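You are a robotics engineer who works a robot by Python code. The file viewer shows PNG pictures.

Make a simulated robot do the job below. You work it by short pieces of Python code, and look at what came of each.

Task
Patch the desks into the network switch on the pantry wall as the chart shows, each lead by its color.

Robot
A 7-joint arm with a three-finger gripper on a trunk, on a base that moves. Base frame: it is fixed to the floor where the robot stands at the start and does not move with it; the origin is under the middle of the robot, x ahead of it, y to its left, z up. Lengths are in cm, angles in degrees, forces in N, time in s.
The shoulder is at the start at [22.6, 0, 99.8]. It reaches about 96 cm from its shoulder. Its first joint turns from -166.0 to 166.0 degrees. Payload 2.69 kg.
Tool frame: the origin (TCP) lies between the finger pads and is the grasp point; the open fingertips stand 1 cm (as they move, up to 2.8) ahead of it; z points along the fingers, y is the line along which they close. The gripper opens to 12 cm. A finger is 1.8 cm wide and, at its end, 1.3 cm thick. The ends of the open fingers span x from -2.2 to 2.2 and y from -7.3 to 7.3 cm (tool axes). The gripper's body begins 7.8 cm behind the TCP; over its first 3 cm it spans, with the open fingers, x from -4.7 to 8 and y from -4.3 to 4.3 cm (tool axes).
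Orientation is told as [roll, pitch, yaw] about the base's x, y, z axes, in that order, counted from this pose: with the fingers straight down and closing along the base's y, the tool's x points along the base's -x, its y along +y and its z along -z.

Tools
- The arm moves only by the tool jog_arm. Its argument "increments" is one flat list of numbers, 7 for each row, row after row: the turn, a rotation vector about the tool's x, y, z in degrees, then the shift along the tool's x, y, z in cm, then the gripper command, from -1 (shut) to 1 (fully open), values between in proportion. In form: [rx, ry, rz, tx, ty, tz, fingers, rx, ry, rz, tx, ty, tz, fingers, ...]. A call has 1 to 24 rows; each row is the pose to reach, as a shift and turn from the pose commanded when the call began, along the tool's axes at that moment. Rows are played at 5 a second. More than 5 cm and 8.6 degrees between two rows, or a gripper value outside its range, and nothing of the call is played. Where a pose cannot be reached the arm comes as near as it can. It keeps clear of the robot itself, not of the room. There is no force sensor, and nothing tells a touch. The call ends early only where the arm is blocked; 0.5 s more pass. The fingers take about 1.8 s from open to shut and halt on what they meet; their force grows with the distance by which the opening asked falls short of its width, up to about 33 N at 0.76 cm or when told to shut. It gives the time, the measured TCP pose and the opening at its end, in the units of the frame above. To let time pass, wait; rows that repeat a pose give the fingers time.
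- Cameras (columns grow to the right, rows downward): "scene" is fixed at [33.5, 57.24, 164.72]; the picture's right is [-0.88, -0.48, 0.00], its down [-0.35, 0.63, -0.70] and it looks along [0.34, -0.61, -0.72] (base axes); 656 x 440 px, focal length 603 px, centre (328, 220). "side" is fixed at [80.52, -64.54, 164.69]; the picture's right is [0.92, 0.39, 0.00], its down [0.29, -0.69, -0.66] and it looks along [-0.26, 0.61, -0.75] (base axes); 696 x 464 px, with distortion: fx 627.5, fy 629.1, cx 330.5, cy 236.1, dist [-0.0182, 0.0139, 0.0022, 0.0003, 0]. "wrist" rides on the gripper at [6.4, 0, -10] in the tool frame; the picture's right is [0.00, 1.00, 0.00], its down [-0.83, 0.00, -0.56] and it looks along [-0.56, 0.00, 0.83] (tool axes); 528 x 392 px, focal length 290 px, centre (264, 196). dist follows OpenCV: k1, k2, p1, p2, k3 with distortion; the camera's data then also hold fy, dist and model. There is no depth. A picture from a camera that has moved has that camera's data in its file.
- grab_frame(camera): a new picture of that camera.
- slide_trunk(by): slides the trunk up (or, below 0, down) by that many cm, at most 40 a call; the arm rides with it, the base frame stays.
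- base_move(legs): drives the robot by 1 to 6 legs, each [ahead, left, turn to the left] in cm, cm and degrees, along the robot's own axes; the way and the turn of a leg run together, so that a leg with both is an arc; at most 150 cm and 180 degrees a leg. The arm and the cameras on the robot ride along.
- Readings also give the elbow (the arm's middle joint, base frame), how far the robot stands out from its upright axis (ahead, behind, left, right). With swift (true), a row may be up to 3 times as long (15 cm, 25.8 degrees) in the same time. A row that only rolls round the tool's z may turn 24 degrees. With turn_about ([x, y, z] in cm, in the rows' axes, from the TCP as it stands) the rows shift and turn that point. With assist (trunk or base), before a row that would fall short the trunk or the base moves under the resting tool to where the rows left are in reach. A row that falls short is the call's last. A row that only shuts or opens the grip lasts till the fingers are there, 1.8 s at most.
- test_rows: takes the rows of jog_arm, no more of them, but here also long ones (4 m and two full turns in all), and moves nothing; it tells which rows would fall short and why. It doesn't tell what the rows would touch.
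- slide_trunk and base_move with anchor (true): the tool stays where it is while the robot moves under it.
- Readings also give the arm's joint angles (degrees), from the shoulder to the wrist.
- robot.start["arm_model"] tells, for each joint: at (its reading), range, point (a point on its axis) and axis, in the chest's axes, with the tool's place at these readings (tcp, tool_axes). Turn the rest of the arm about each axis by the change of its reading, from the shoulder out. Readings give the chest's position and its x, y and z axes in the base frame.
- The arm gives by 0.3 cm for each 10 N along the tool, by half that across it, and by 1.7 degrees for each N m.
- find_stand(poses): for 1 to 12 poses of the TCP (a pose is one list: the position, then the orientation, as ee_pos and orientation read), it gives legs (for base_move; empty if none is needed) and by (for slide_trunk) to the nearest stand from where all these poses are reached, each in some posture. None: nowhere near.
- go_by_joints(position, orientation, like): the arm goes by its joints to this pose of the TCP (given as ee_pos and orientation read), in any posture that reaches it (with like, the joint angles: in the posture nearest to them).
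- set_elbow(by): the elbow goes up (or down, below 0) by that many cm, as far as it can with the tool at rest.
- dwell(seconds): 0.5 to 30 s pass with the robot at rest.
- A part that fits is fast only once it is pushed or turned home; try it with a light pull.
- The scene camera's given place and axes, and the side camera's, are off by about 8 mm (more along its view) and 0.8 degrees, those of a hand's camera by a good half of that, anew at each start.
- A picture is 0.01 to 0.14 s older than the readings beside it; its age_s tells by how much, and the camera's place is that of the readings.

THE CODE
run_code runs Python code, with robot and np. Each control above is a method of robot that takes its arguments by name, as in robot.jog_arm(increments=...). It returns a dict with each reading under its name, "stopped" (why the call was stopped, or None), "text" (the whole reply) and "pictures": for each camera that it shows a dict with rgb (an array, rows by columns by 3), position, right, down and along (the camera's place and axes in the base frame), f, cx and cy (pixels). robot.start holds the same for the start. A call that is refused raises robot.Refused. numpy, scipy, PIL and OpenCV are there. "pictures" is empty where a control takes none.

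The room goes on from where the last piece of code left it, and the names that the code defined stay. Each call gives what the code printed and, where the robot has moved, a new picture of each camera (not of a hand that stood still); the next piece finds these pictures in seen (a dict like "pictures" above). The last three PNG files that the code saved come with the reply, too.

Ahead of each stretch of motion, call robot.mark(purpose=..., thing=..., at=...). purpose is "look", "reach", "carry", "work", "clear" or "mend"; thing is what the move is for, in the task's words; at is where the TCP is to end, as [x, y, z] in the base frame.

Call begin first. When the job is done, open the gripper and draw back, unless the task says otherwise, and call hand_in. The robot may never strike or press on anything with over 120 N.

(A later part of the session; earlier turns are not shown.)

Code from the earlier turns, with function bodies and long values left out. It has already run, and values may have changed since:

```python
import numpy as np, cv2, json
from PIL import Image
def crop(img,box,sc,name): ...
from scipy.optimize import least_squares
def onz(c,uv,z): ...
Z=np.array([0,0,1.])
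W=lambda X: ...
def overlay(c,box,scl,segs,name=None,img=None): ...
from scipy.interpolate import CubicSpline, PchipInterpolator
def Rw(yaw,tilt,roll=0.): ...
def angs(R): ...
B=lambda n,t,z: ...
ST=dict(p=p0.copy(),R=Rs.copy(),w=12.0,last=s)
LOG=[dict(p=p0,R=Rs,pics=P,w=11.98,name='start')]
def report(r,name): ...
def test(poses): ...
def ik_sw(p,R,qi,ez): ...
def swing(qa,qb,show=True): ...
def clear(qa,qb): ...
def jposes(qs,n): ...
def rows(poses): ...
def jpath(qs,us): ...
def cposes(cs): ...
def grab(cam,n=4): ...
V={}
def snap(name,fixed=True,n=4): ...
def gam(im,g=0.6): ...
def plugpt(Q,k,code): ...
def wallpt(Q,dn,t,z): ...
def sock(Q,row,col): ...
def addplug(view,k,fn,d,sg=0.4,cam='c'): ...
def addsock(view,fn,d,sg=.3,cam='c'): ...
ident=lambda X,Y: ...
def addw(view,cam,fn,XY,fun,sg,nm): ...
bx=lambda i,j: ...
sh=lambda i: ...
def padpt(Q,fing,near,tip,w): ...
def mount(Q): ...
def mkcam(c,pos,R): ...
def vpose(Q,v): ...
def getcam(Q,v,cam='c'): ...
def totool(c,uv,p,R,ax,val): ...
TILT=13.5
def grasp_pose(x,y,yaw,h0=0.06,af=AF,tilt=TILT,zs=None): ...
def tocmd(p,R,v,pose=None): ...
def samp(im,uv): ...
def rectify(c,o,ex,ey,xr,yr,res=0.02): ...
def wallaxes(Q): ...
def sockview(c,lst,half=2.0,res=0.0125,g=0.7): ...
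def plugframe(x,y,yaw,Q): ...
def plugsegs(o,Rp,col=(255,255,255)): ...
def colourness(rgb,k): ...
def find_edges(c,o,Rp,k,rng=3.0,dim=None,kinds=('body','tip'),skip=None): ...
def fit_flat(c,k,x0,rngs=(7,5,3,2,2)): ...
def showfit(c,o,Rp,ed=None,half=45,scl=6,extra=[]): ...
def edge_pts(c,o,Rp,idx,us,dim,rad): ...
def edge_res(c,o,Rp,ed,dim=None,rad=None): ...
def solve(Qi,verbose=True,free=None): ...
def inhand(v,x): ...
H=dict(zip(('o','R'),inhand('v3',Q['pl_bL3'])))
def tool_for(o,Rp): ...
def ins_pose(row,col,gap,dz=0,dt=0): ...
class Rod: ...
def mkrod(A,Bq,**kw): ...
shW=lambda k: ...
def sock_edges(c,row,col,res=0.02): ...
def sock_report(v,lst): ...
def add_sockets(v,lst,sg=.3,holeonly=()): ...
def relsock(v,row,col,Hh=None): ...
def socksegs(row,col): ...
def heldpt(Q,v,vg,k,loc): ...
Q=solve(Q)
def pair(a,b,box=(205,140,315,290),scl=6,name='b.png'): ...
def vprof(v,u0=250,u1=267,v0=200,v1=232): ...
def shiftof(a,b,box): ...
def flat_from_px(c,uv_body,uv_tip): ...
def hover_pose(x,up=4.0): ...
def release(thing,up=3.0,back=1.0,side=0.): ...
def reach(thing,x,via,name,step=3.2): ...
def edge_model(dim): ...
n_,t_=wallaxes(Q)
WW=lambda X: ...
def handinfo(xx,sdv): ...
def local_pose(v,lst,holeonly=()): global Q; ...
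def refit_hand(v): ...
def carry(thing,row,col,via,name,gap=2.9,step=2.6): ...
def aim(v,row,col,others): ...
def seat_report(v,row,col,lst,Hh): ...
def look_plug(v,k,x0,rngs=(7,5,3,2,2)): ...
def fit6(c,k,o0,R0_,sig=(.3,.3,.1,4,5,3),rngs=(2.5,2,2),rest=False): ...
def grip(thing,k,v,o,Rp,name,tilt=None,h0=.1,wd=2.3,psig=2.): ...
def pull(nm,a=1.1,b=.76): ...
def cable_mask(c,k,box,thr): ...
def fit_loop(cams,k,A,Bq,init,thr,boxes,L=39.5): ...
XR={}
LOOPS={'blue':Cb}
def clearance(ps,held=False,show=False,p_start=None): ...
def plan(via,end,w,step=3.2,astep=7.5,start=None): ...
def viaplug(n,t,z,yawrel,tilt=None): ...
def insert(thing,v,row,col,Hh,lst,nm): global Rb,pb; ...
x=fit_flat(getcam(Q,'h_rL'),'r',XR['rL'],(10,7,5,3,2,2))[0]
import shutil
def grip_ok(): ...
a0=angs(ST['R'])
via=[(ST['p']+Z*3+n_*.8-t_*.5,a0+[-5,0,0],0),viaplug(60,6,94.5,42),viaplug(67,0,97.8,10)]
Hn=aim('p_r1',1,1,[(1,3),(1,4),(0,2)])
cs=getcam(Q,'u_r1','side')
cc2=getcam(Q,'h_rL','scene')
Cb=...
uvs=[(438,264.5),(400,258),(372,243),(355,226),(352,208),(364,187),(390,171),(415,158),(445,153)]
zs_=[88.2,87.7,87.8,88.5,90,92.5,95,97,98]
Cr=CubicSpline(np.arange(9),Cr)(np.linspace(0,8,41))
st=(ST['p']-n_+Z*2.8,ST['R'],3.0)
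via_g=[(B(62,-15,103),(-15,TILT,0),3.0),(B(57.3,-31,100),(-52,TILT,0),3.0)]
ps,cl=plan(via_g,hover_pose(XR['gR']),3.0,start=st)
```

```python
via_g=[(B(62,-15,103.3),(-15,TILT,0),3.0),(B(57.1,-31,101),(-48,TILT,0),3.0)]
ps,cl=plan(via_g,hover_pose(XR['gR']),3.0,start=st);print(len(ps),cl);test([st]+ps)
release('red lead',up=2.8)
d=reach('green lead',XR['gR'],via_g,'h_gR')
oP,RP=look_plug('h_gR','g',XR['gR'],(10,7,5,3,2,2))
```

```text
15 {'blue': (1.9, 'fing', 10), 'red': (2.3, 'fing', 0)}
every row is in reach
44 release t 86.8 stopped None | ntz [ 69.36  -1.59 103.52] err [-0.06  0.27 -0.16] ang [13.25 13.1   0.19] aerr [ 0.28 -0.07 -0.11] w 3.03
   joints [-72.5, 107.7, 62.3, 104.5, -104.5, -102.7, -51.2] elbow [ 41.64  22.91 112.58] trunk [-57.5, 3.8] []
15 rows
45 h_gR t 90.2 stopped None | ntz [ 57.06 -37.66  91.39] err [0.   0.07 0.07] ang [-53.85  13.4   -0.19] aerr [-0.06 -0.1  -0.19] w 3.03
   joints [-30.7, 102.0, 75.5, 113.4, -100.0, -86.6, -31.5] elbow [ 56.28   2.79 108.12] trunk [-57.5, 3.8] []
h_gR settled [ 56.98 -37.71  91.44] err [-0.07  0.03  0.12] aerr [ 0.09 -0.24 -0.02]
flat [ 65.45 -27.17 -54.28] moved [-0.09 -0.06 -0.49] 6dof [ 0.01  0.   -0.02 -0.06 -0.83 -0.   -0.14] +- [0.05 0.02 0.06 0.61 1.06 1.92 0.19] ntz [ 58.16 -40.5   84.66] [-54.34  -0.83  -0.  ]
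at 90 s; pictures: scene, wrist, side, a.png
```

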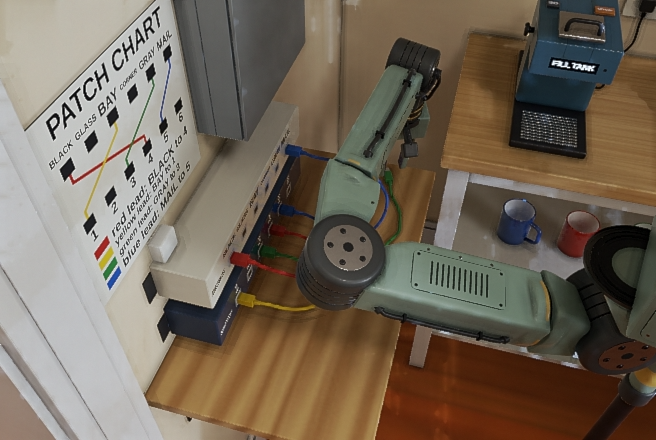

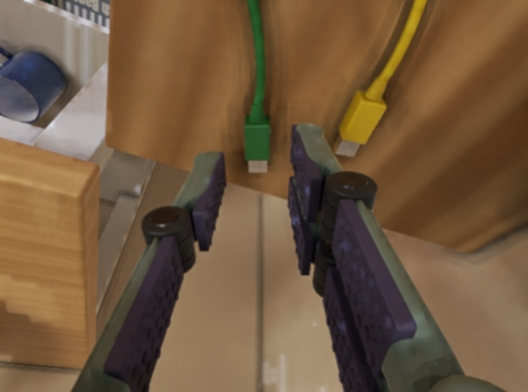

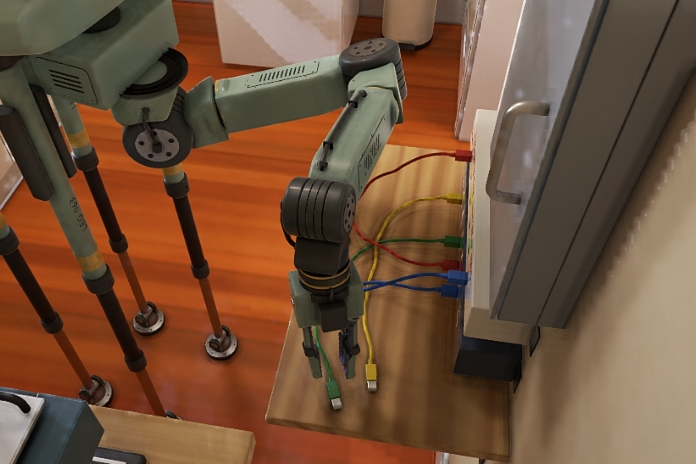

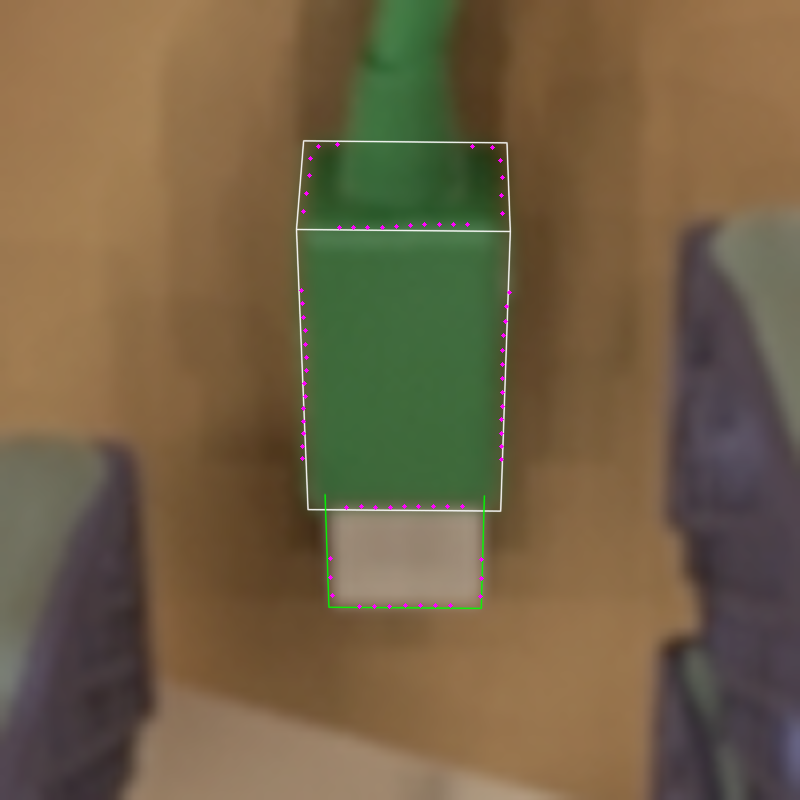

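```python
x=fit_flat(getcam(Q,'h_gR'),'g',XR['gR'],(10,7,5,3,2,2))[0]
grip('green lead','g','h_gR',*plugframe(*x,Q),'g_gR',wd=2.4,psig=1.)
assert grip_ok()
H['R']=Rw(angs(H['R'].T)[0]*.5,(13.5+angs(H['R'].T)[1])/2,.3).T
a0=angs(ST['R'])
via=[(ST['p']+Z*3.5-n_*.7+t_*.3,a0+[3,0,0],0),viaplug(57.3,-34,95.5,-45),viaplug(59.5,-25.5,99.3,-20),viaplug(66,-22,98.7,-3)]
ps,cl=plan(via,ins_pose(1,5,2.9),0,step=2.8,astep=7);print(len(ps),cl);test(ps+[(*ins_pose(1,5,0),0)])
def rod_from(ptsW,**kw):
    C=np.array(ptsW,float);u=np.r_[0,np.cumsum(np.linalg.norm(np.diff(C,axis=0),axis=1))];F_=CubicSpline(u,C)(np.linspace(0,u[-1],300));s_=np.r_[0,np.cumsum(np.linalg.norm(np.diff(F_,axis=0),axis=1))]
    ss=np.r_[0,np.linspace(2.5,s_[-1]-2.5,15),s_[-1]];print('length',s_[-1]);return Rod(np.array([np.interp(ss,s_,F_[:,i]) for i in range(3)]).T,**kw)
cs=getcam(Q,'u_r1','side')
gw=[W(np.r_[x[:2],84.55])]+[W(onz(cs,uv,z)) for uv,z in [((331,378),84.55),((326,360),84.3),((316,325),84.3),((331,293),84.3),((350,263),85),((376,243),86.3),((410,240),87.5)]]+[W(sock(Q,0,3)-n_*2.5),W(sock(Q,0,3))]
rd=rod_from(gw,ell=13,mp=1,mu=.6);fx={15:rd.X[15].copy(),16:rd.X[16].copy()};CbW=np.array([W(x_) for x_ in Cb]);CrW=np.array([W(x_) for x_ in Cr]);out=[]
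for p,R,w in ps+[(*ins_pose(1,5,0),0)]:
    rd.follow([(W(p+R@H['o']),angs(R)[0]-12.3)],fix=fx);D=CubicSpline(np.arange(17),rd.X)(np.linspace(0,16,80));out.append((np.linalg.norm(D[:,None]-CbW[None],axis=2).min(),rd.X[:,0].min()))
print(np.array(out).T);print(rd.X)
```

```text
46 g_gR t 92.1 stopped None | ntz [ 57.   -37.67  87.14] err [-0.05  0.12 -0.06] ang [-54.22  13.9   -0.1 ] aerr [ 0.15  0.17 -0.12] w 1.51
   joints [-31.2, 99.0, 80.0, 116.3, -95.3, -83.0, -32.3] elbow [ 56.74   3.33 106.42] trunk [-57.5, 3.8] []
g_gR settled [ 56.96 -37.74  87.19] err [-0.09  0.05 -0.01] aerr [0.02 0.04 0.06]
fit [-0.01  0.   -0.07 -0.37  0.03  0.02 -0.29] +- [0.06 0.01 0.05 0.5  0.58 0.48 0.22]
in hand [-2.28  0.01  3.25] tool angles in plug frame [ 0.37 13.53  0.28] shoulder from tip centre [2.34 0.03 0.02]
14 {'blue': (2.0, 'plug', 7), 'red': (9.4, 'plug', 13)}
every row is in reach
length 45.34732518465888
[[ 4.86  4.68  4.23  3.91  4.15  4.09  3.32  3.79  4.69  5.34  5.57  5.14  4.9   4.37  3.4 ]
 [53.1  52.7  52.08 51.26 50.54 50.06 49.81 49.75 49.82 50.47 51.69 52.91 54.29 54.9  56.21]]
[[ 73.87 -21.76  98.08]
 [ 71.37 -21.79  98.08]
 [ 68.53 -22.12  97.69]
 [ 65.79 -22.55  96.93]
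 [ 63.15 -22.9   95.82]
 [ 60.7  -22.96  94.35]
 [ 58.53 -22.53  92.52]
 [ 56.92 -21.45  90.42]
 [ 56.21 -19.68  88.28]
 [ 56.66 -17.48  86.54]
 [ 58.2  -15.3   85.55]
 [ 60.46 -13.58  85.41]
 [ 63.04 -12.47  85.94]
 [ 65.72 -11.92  86.82]
 [ 68.45 -11.74  87.73]
 [ 71.26 -11.74  88.35]
 [ 73.76 -11.71  88.35]]
at 92 s; pictures: scene, wrist, side, a.png
```

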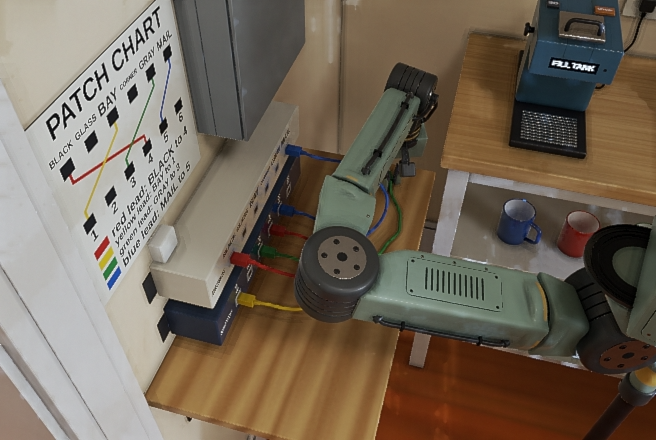

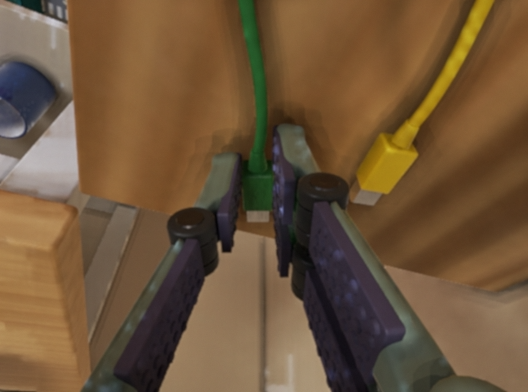

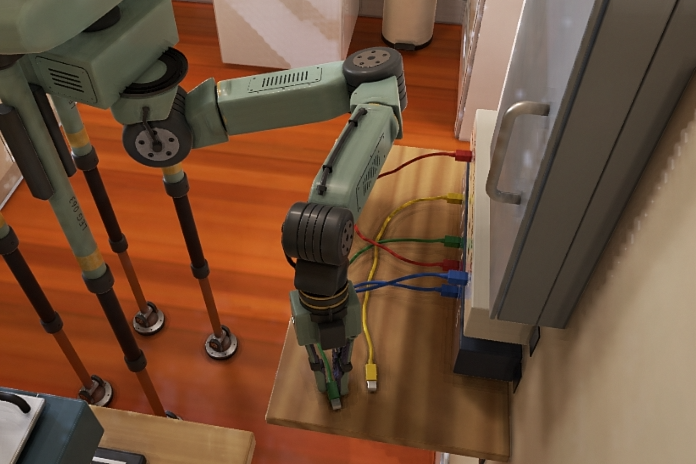

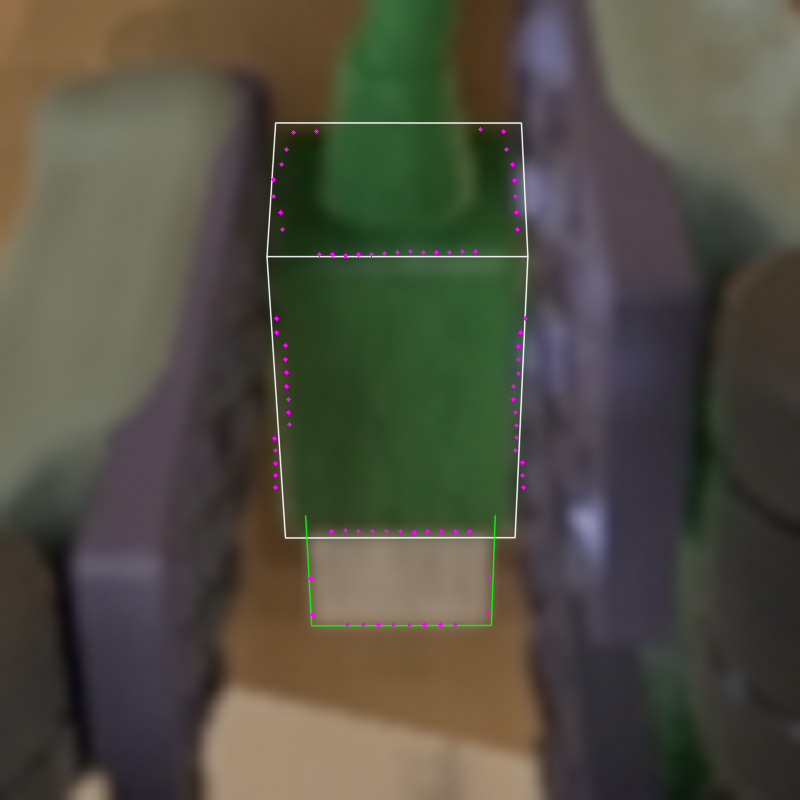

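```python
carry('green lead',1,5,via,'p_g5',step=2.8)
Hn=aim('p_g5',1,5,[(1,3),(0,6),(0,2),(1,2)])
```

```text
14 rows
47 p_g5 t 95.4 stopped None | ntz [ 67.81 -21.85 100.63] err [-0.18  0.01 -0.07] ang [13.22 13.7   0.49] aerr [0.11 0.19 0.19] w 1.51
   joints [-47.0, 112.0, 70.4, 104.4, -103.2, -99.1, -74.7] elbow [ 50.97  11.32 114.46] trunk [-57.5, 3.8] []
p_g5 settled [ 67.92 -21.81 100.66] err [-0.07  0.05 -0.05] aerr [-0.04  0.05  0.32]
sockets ['s15', 's13', 's06', 's02', 's12'] pose corr [-0.   -0.02  0.03 -0.01 -0.16  0.03] res [-0.59  0.1   0.56 -0.39  0.12  0.2  -0.12  0.71  0.01 -0.36]
change in hand [ 0.02 -0.02  0.    0.14  0.4  -0.11  0.03]
tip rel socket (grasp fit) [-1.8   0.04 -0.  ] [-0.01 -0.21  0.27]
tip rel socket (refit)     [-1.78  0.03 -0.02] [0.13 0.19 0.16]
at 95 s; pictures: scene, wrist, side, a.png, b.png
```

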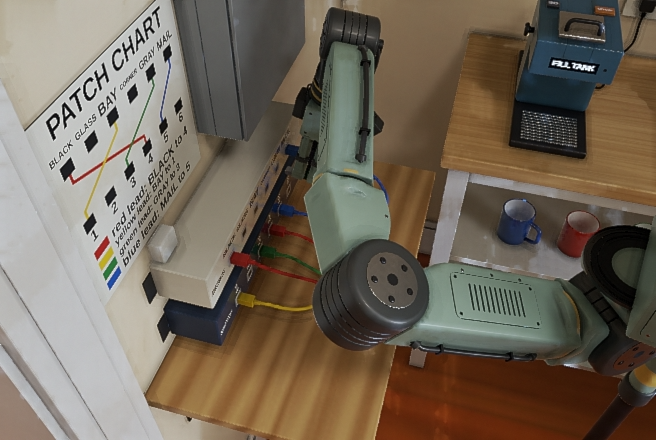

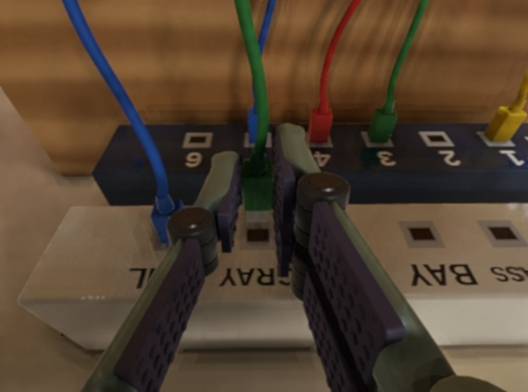

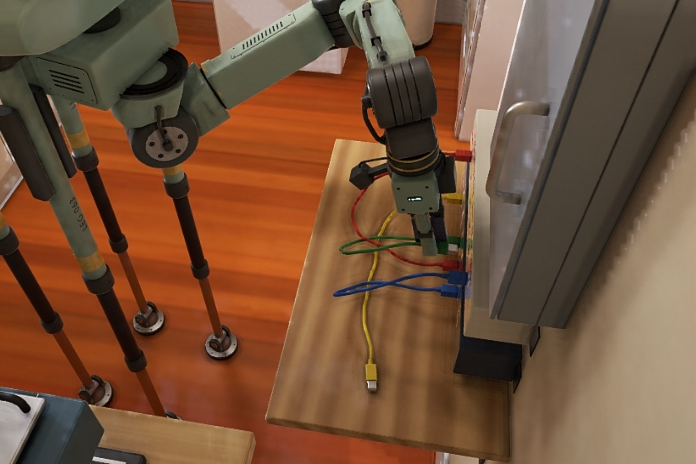

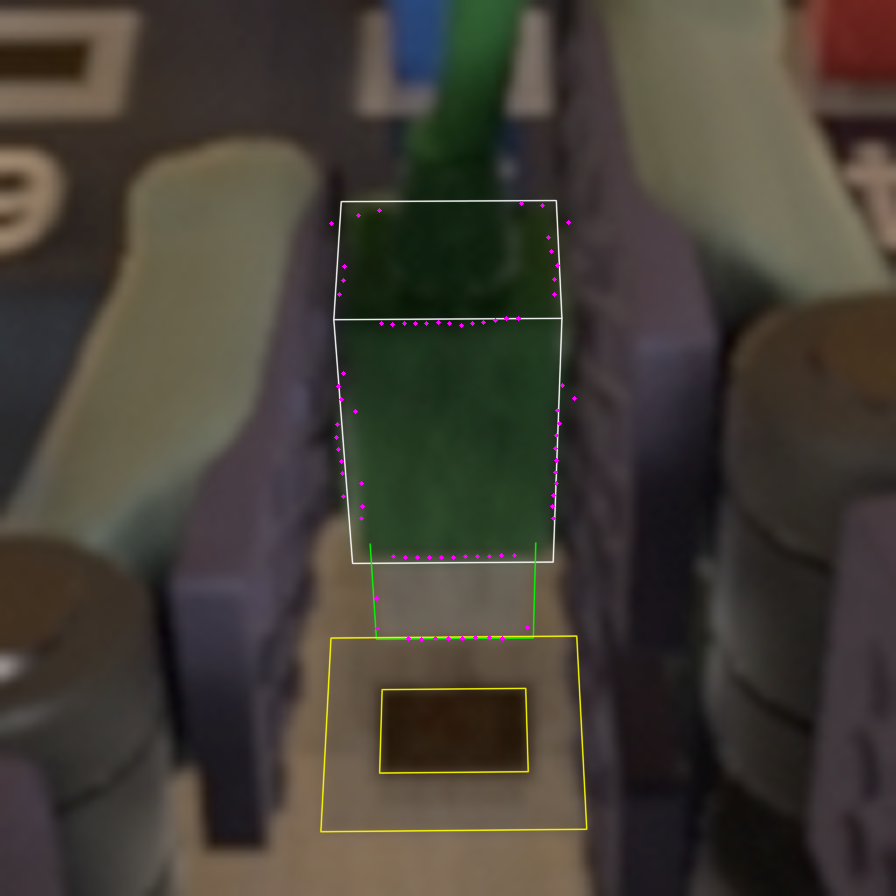

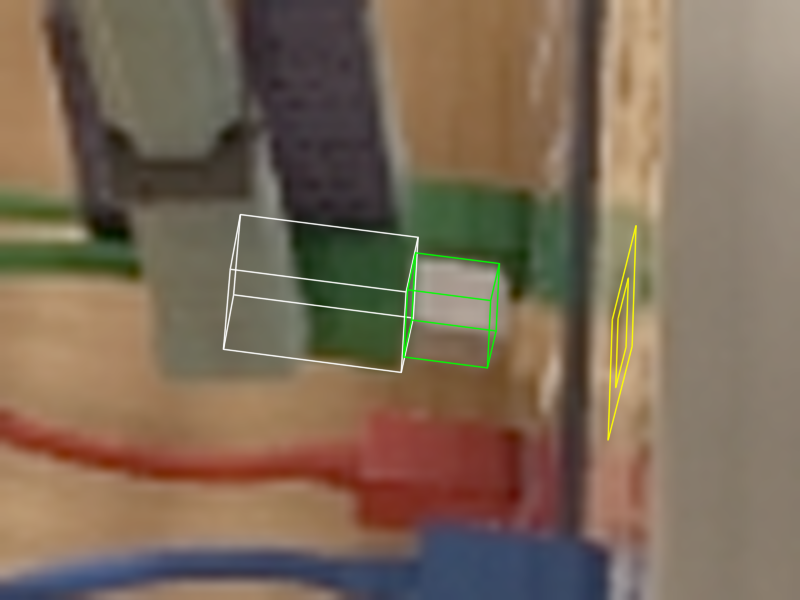

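```python
insert('green lead','p_g5',1,5,Hn,[(1,3),(0,6),(0,2)],'g5')
crop(V['u_g5']['side']['rgb'],(310,140,480,410),4,'a.png')
```

```text
e [-1.79  0.04 -0.01] offset [-0.08  0.03 -0.02]
48 press g5 t 97.0 stopped None | ntz [ 70.85 -21.75 100.7 ] err [-0.5   0.1  -0.01] ang [13.41 12.8   0.49] aerr [ 0.3  -0.71  0.19] w 1.51
   joints [-44.5, 111.3, 72.2, 98.1, -101.6, -99.8, -70.8] elbow [ 51.99   9.85 113.67] trunk [-57.5, 3.8] []
f_g5 settled [ 70.77 -21.81 100.8 ] err [-0.59  0.05  0.08] aerr [ 0.43 -0.56  0.36]
sockets ['s13', 's06', 's02'] pose corr [ 0.05 -0.03  0.02 -0.08 -0.11 -0.09] res [ 0.33 -0.13 -0.13 -0.05 -0.42  0.32]
f_g5 tip rel socket [ 1.09 -0.    0.06] [0.49 0.87 0.15]
49 pull g5 t 97.6 stopped None | ntz [ 70.71 -21.75 100.63] err [ 0.1   0.11 -0.08] ang [13.62 13.8   0.1 ] aerr [ 0.51  0.28 -0.2 ] w 1.51
   joints [-45.1, 111.2, 71.8, 99.4, -101.0, -99.3, -71.5] elbow [ 51.91  10.12 113.71] trunk [-57.5, 3.8] []
u_g5 settled [ 70.73 -21.81 100.73] err [0.12 0.06 0.02] aerr [0.39 0.22 0.03]
face shift [-0.27  0.8 ] plug shift [-0.03  0.05]
[(np.float64(210.84), np.float64(20.1)), (np.float64(217.72), np.float64(11.3)), (np.float64(227.18), np.float64(6.3))] [(np.float64(210.84), np.float64(19.8)), (np.float64(217.82), np.float64(11.7)), (np.float64(227.04), np.float64(6.5))]
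sockets ['s13', 's06', 's02'] pose corr [ 0.04 -0.01  0.02 -0.01 -0.15 -0.1 ] res [ 0.22 -0.51 -0.31  0.04 -0.04  0.78]
u_g5 tip rel socket [1.08 0.   0.07] [ 0.43  0.03 -0.13]
at 98 s; pictures: scene, wrist, side, b.png, a.png
```

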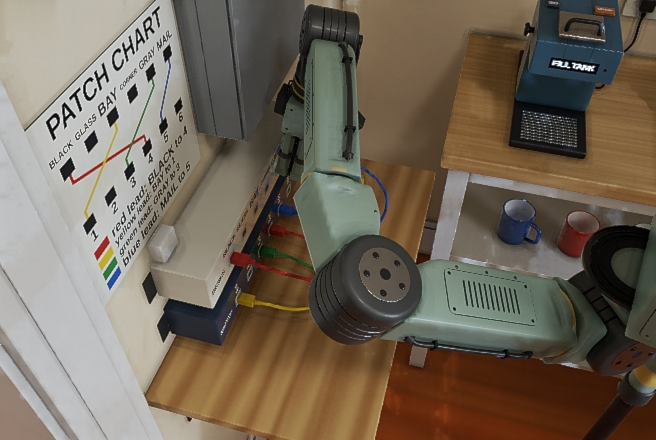

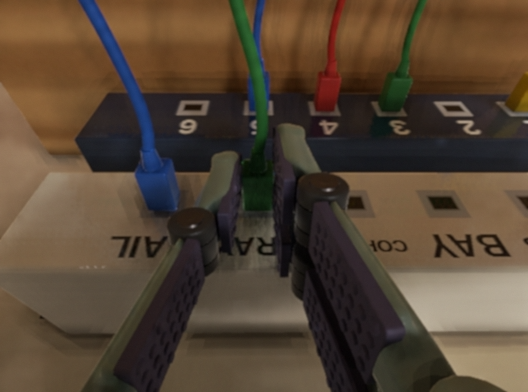

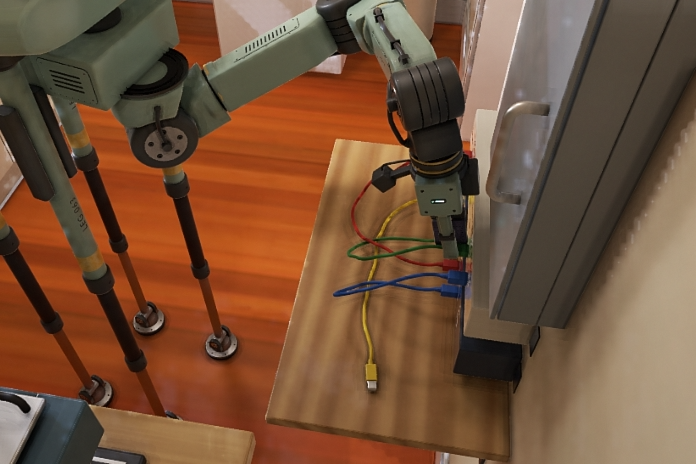

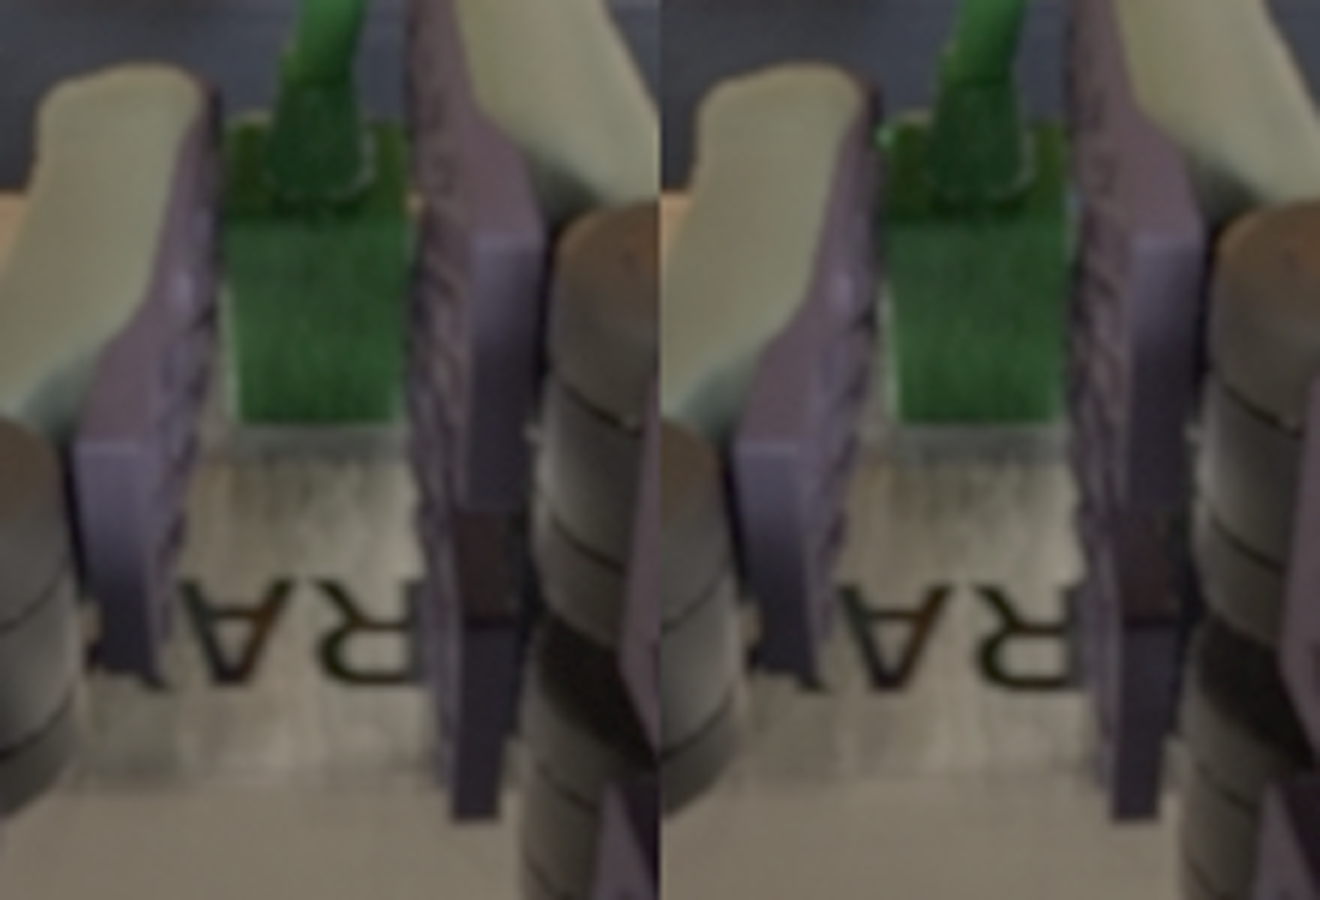

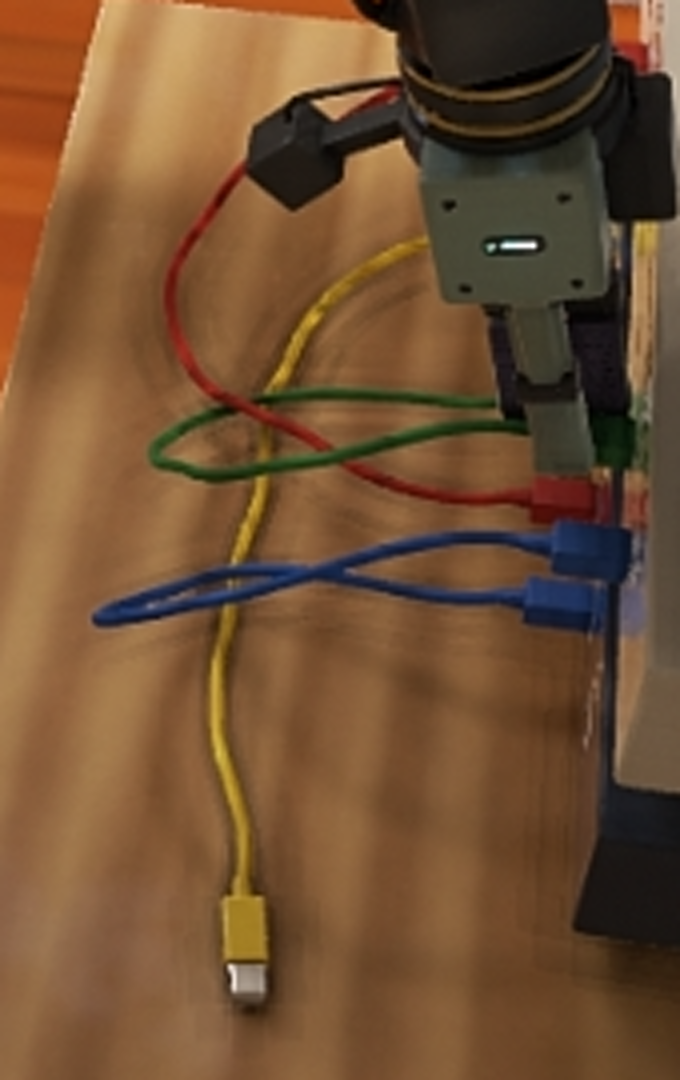

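```python
Cg=CubicSpline(np.arange(17),np.array([B(*x_) for x_ in rd.X]))(np.linspace(1,15,41));LOOPS['green']=Cg
cs=getcam(Q,'u_g5','side');overlay(cs,(310,140,480,320),5,[(Cb,(255,255,255)),(Cr,(255,255,0)),(Cg,(0,255,255))],'a.png')
XR['yR']=fit_flat(cs,'y',XR['yR'],(2,2,2))[0];print(W(np.r_[XR['yR'][:2],0]),XR['yR'][2])
st=(ST['p']-n_+Z*2.8,ST['R'],3.0)
for via_y in ([(B(64.5,-32,102),(-35,TILT,0),3.0)],[(B(65,-31,103),(-30,TILT,0),3.0),(B(62.5,-34.6,97),(-60,TILT,0),3.0)]):
    ps,cl=plan(via_y,hover_pose(XR['yR']),3.0,start=st);print(len(ps),cl)
test([st]+ps)
H0=dict(H);gp_=hover_pose(XR['yR'],0);a0=angs(gp_[1])
yw=[W(np.r_[XR['yR'][:2],84.55])]+[W(onz(cs,uv,z)) for uv,z in [((370.8,362),84.55),((368,340),84.3),((364.5,315),84.3),((370,280),84.3),((378,240),84.5),((395,210),86),((420,200),87.7)]]+[W(sock(Q,0,1)-n_*2.5),W(sock(Q,0,1))]
LW={k:np.array([W(x_) for x_ in C]) for k,C in LOOPS.items()}
def simroute(via):
    ps,cl=plan(via,ins_pose(1,3,2.9),0,step=2.8,astep=7,start=(gp_[0],gp_[1],0));print(len(ps),cl)
    r_=rod_from(yw,ell=13,mp=1,mu=.6);fx={15:r_.X[15].copy(),16:r_.X[16].copy()};out=[]
    for p,R,w in ps+[(*ins_pose(1,3,0),0)]:
        r_.follow([(W(p+R@H['o']),angs(R)[0]-12.3)],fix=fx);D=CubicSpline(np.arange(17),r_.X)(np.linspace(0,16,80))
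        out.append([np.linalg.norm(D[:,None]-C[None],axis=2).min() for C in LW.values()]+[r_.X[:,0].min(),np.linalg.norm(np.diff(r_.X,axis=0),axis=1).sum()-r_.l.sum()])
    print(list(LW));print(np.round(np.array(out).T,1));return r_
r_=simroute([(gp_[0]+Z*1.2-n_*2.2+t_*.2,a0+[0,0,0],0),viaplug(54,-34.5,87.5,-72),viaplug(51.5,-27,91,-55),viaplug(53.5,-18,95.5,-22),viaplug(63,-12.5,98,-3)])
```

```text
[ 62.85 -36.87   0.  ] -66.92936958234606
12 {'blue': (1.4, 'body', 11), 'red': (12.3, 'fing', 0), 'green': (2.3, 'cam', 11)}
13 {'blue': (1.4, 'body', 12), 'red': (12.3, 'fing', 0), 'green': (2.3, 'cam', 12)}
every row is in reach
20 {'blue': (0.0, 'body', 1), 'red': (5.9, 'fing', 16), 'green': (0.4, 'cam', 0)}
length 45.9243643722446
['blue', 'red', 'green']
[[ 2.1  2.4  3.   4.2  5.   5.   4.3  4.3  5.2  6.6  8.1  9.7 11.4 12.6 13.4 13.9 13.9 13.  11.9 11.4 10.3]
 [ 3.6  3.7  3.8  4.   4.4  5.   5.8  6.4  6.8  7.1  7.4  7.7  7.9  7.7  6.6  5.3  4.   2.6  1.4  0.9  0.4]
 [ 1.3  1.6  2.3  3.4  4.9  6.6  7.9  6.9  5.9  5.5  5.7  6.6  7.8  8.9  9.9 10.  10.   8.9  7.6  7.1  6. ]
 [58.2 56.8 54.9 52.7 50.8 49.4 48.2 47.5 47.1 46.7 46.5 46.4 46.8 47.6 48.9 50.  51.3 52.6 54.  54.6 55.9]
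 [-0.1 -0.1 -0.1 -0.  -0.  -0.  -0.  -0.1 -0.1 -0.1 -0.1 -0.1 -0.1 -0.1 -0.1 -0.1 -0.1 -0.1 -0.1 -0.1 -0.1]]
at 98 s; pictures: scene, wrist, side, a.png
```

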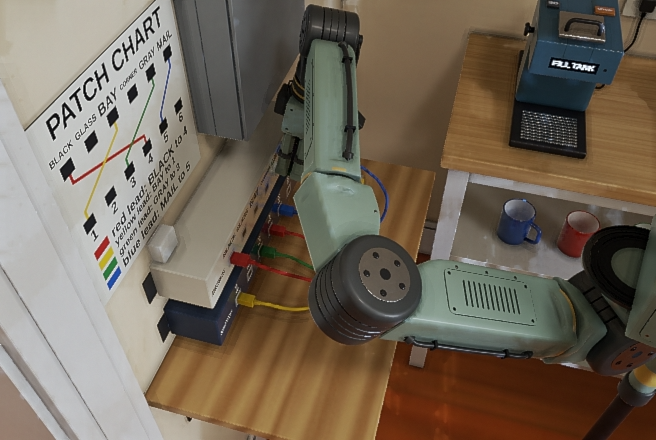

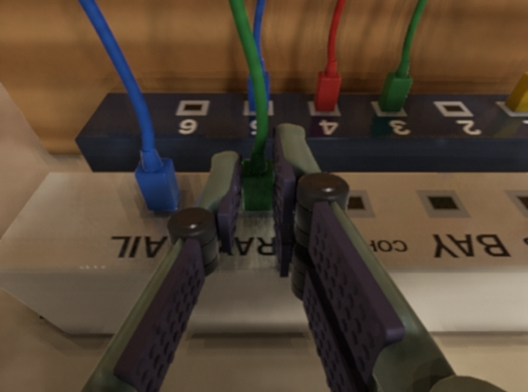

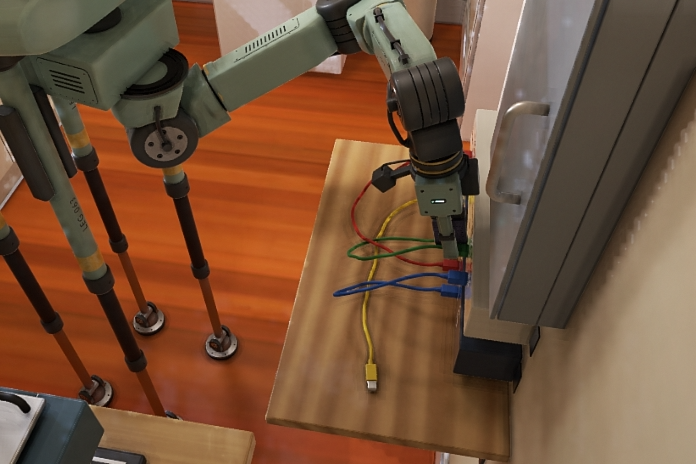

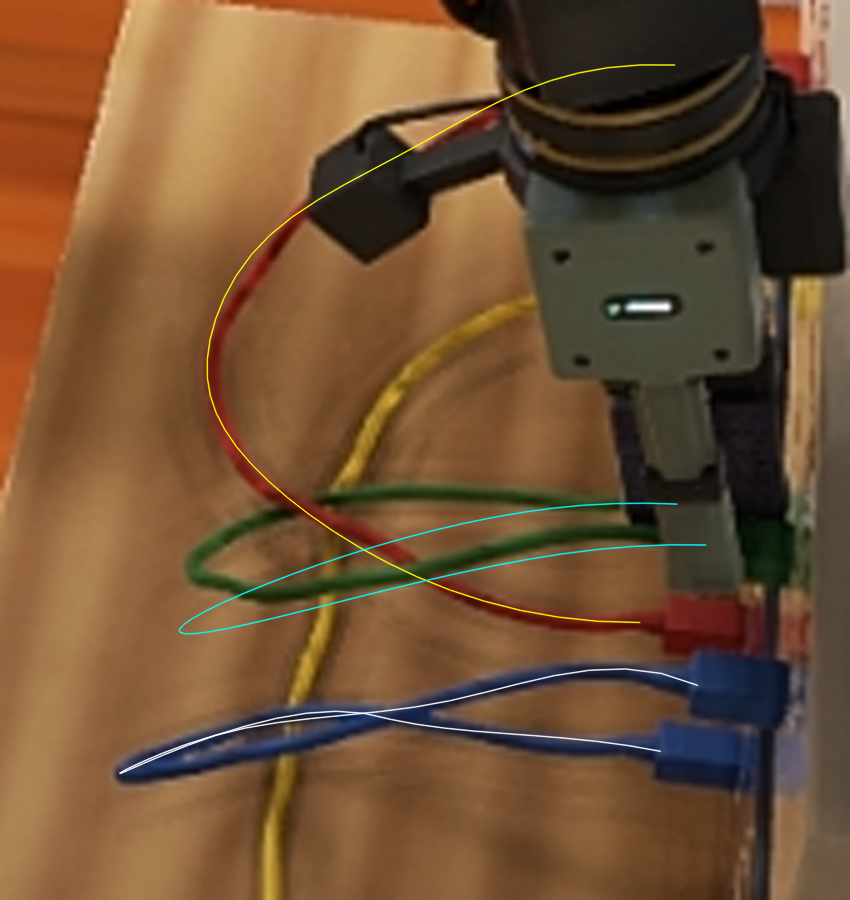

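```python
release('green lead',up=2.8)
d=reach('yellow lead',XR['yR'],[(B(64.5,-32,102),(-35,TILT,0),3.0)],'h_yR')
oP,RP=look_plug('h_yR','y',XR['yR'],(7,5,3,2,2))
crop(d['side']['rgb'],(310,200,480,410),5,'b.png')
```

```text
50 release t 98.9 stopped None | ntz [ 69.45 -21.85 103.46] err [-0.16  0.03 -0.05] ang [13.2 13.5  0. ] aerr [ 0.09 -0.02 -0.3 ] w 2.94
   joints [-45.4, 113.7, 69.3, 98.3, -104.2, -101.2, -71.2] elbow [ 51.22  10.42 115.16] trunk [-57.5, 3.8] []
12 rows
51 h_yR t 101.8 stopped None | ntz [ 62.05 -34.03  91.18] err [-0.25 -0.08 -0.14] ang [-66.73  13.7    0.29] aerr [0.2  0.2  0.29] w 2.94
   joints [-35.0, 94.4, 71.8, 108.8, -98.0, -92.2, -8.8] elbow [ 56.55   5.68 103.84] trunk [-57.5, 3.8] []
h_yR settled [ 62.04 -34.04  91.35] err [-0.25 -0.09  0.02] aerr [0.16 0.2  0.32]
flat [ 69.23 -22.74 -66.53] moved [-0.03 -0.11  0.4 ] 6dof [-0.04  0.01  0.15 -0.13  4.58 -0.86  0.52] +- [0.06 0.02 0.08 0.73 1.56 1.91 0.2 ] ntz [ 62.79 -36.93  84.68] [-66.66   4.58  -0.86]
at 102 s; pictures: scene, wrist, side, a.png, b.png
```

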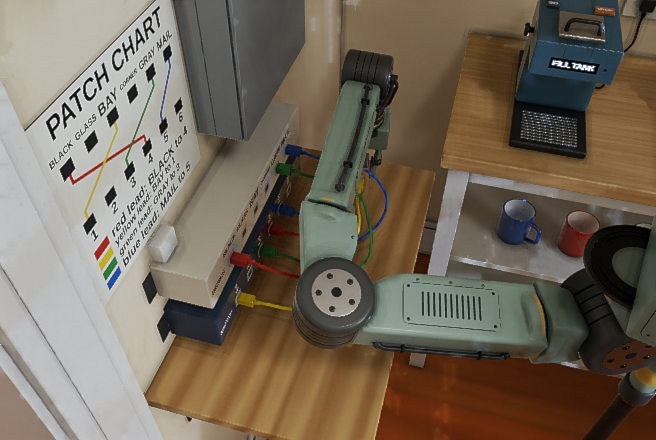

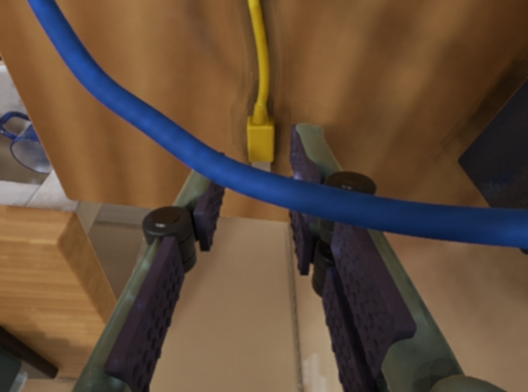

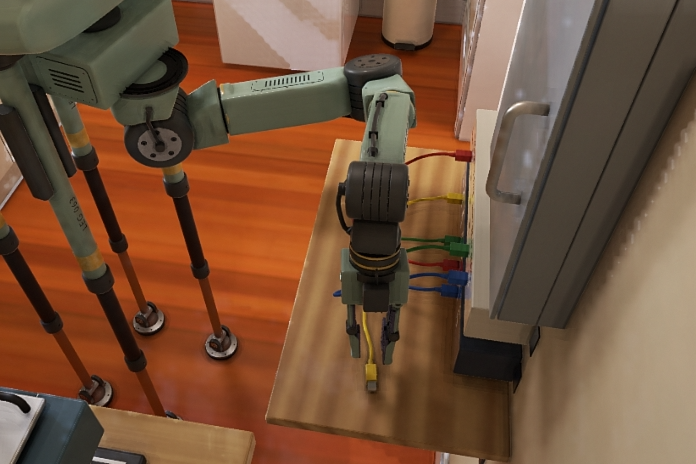

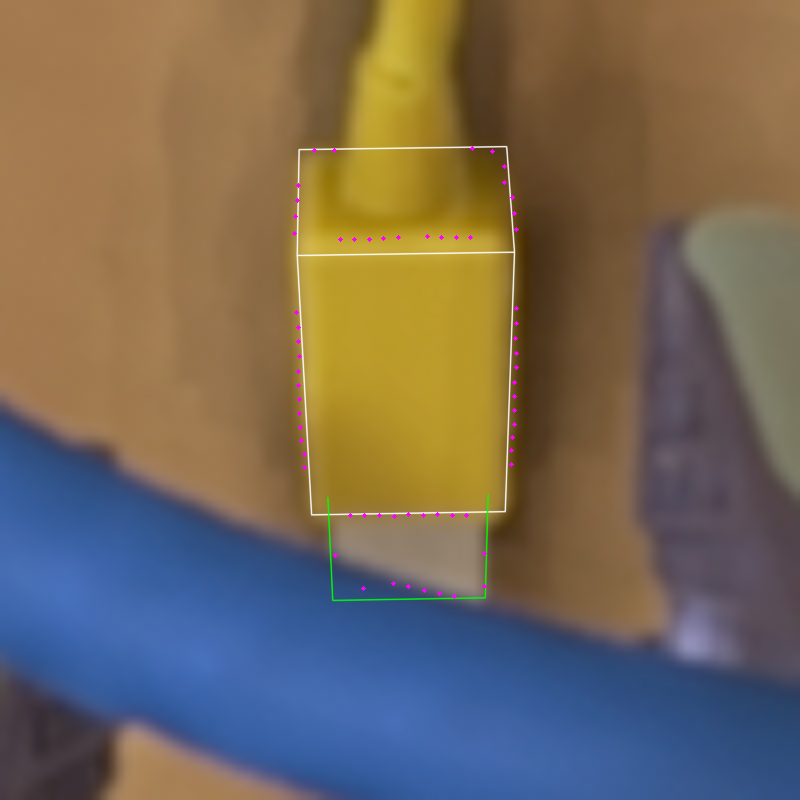

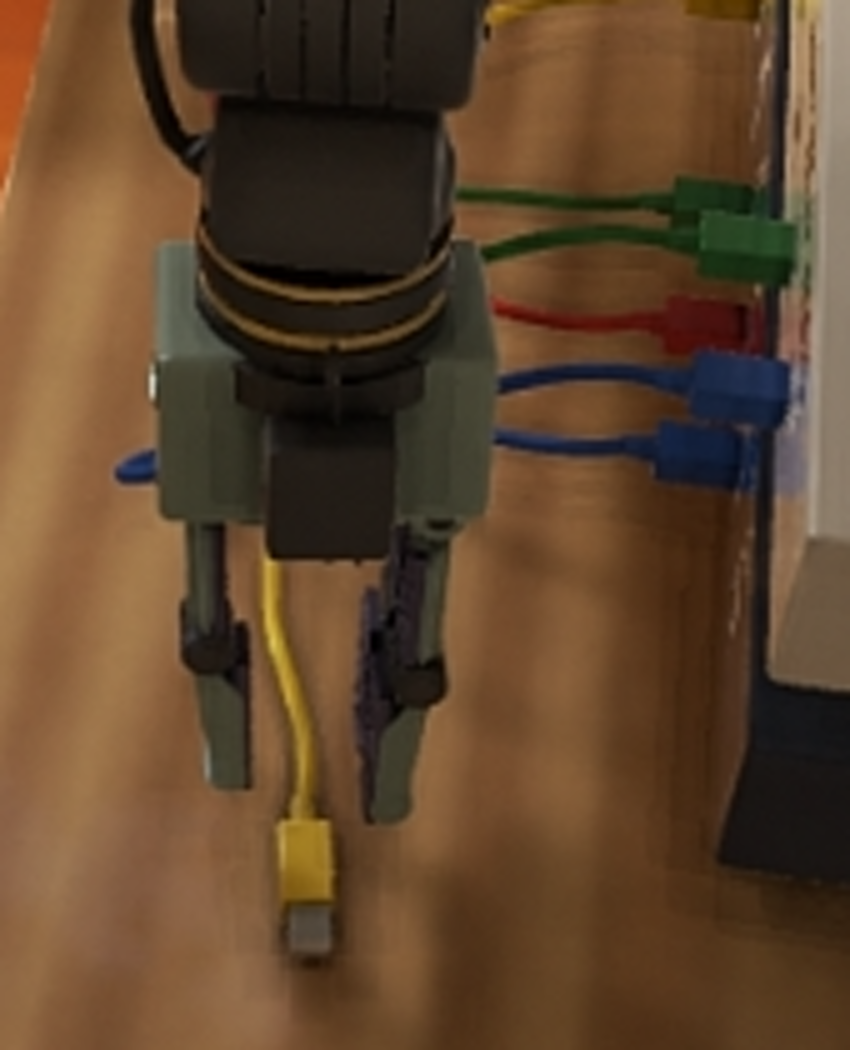

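```python
c=getcam(Q,'h_yR');x=XR['yR'].copy()
for rng in(5,3,2,2):
    ed=find_edges(c,*plugframe(*x,Q),'y',rng,kinds=('body',));xp=x.copy()
    x=least_squares(lambda x:np.r_[edge_res(c,*plugframe(*x,Q),ed),(x-xp)*[.3,.3,.03]],x,loss='cauchy',f_scale=.7).x
print(x,x-XR['yR'])
Image.fromarray(showfit(c,*plugframe(*x,Q),ed,half=50,scl=8)).save('c.png')
assert np.abs(x-XR['yR'])[:2].max()<.35 and abs(x[2]-XR['yR'][2])<4
grip('yellow lead','y','h_yR',*plugframe(*x,Q),'g_yR',wd=2.4,psig=1.5)
```

```text
[ 69.24 -22.77 -66.68] [-0.03 -0.14  0.25]
52 g_yR t 103.9 stopped None | ntz [ 62.31 -33.99  87.32] err [-0.17  0.    0.02] ang [-66.69  13.5   -0.39] aerr [ 0.14  0.2  -0.07] w 1.51
   joints [-35.7, 92.1, 75.6, 109.9, -95.3, -89.4, -8.4] elbow [ 56.58   6.42 101.96] trunk [-57.5, 3.8] []
g_yR settled [ 62.33 -33.95  87.5 ] err [-0.15  0.05  0.2 ] aerr [0.03 0.   0.16]
fit [-0.04 -0.01  0.03  0.6  -1.54 -0.17 -0.16] +- [0.06 0.01 0.05 0.45 0.68 0.48 0.22]
in hand [-2.33  0.03  3.41] tool angles in plug frame [-0.61 11.96  0.46] shoulder from tip centre [ 2.42  0.   -0.19]
at 104 s; pictures: scene, wrist, side, c.png, a.png
```

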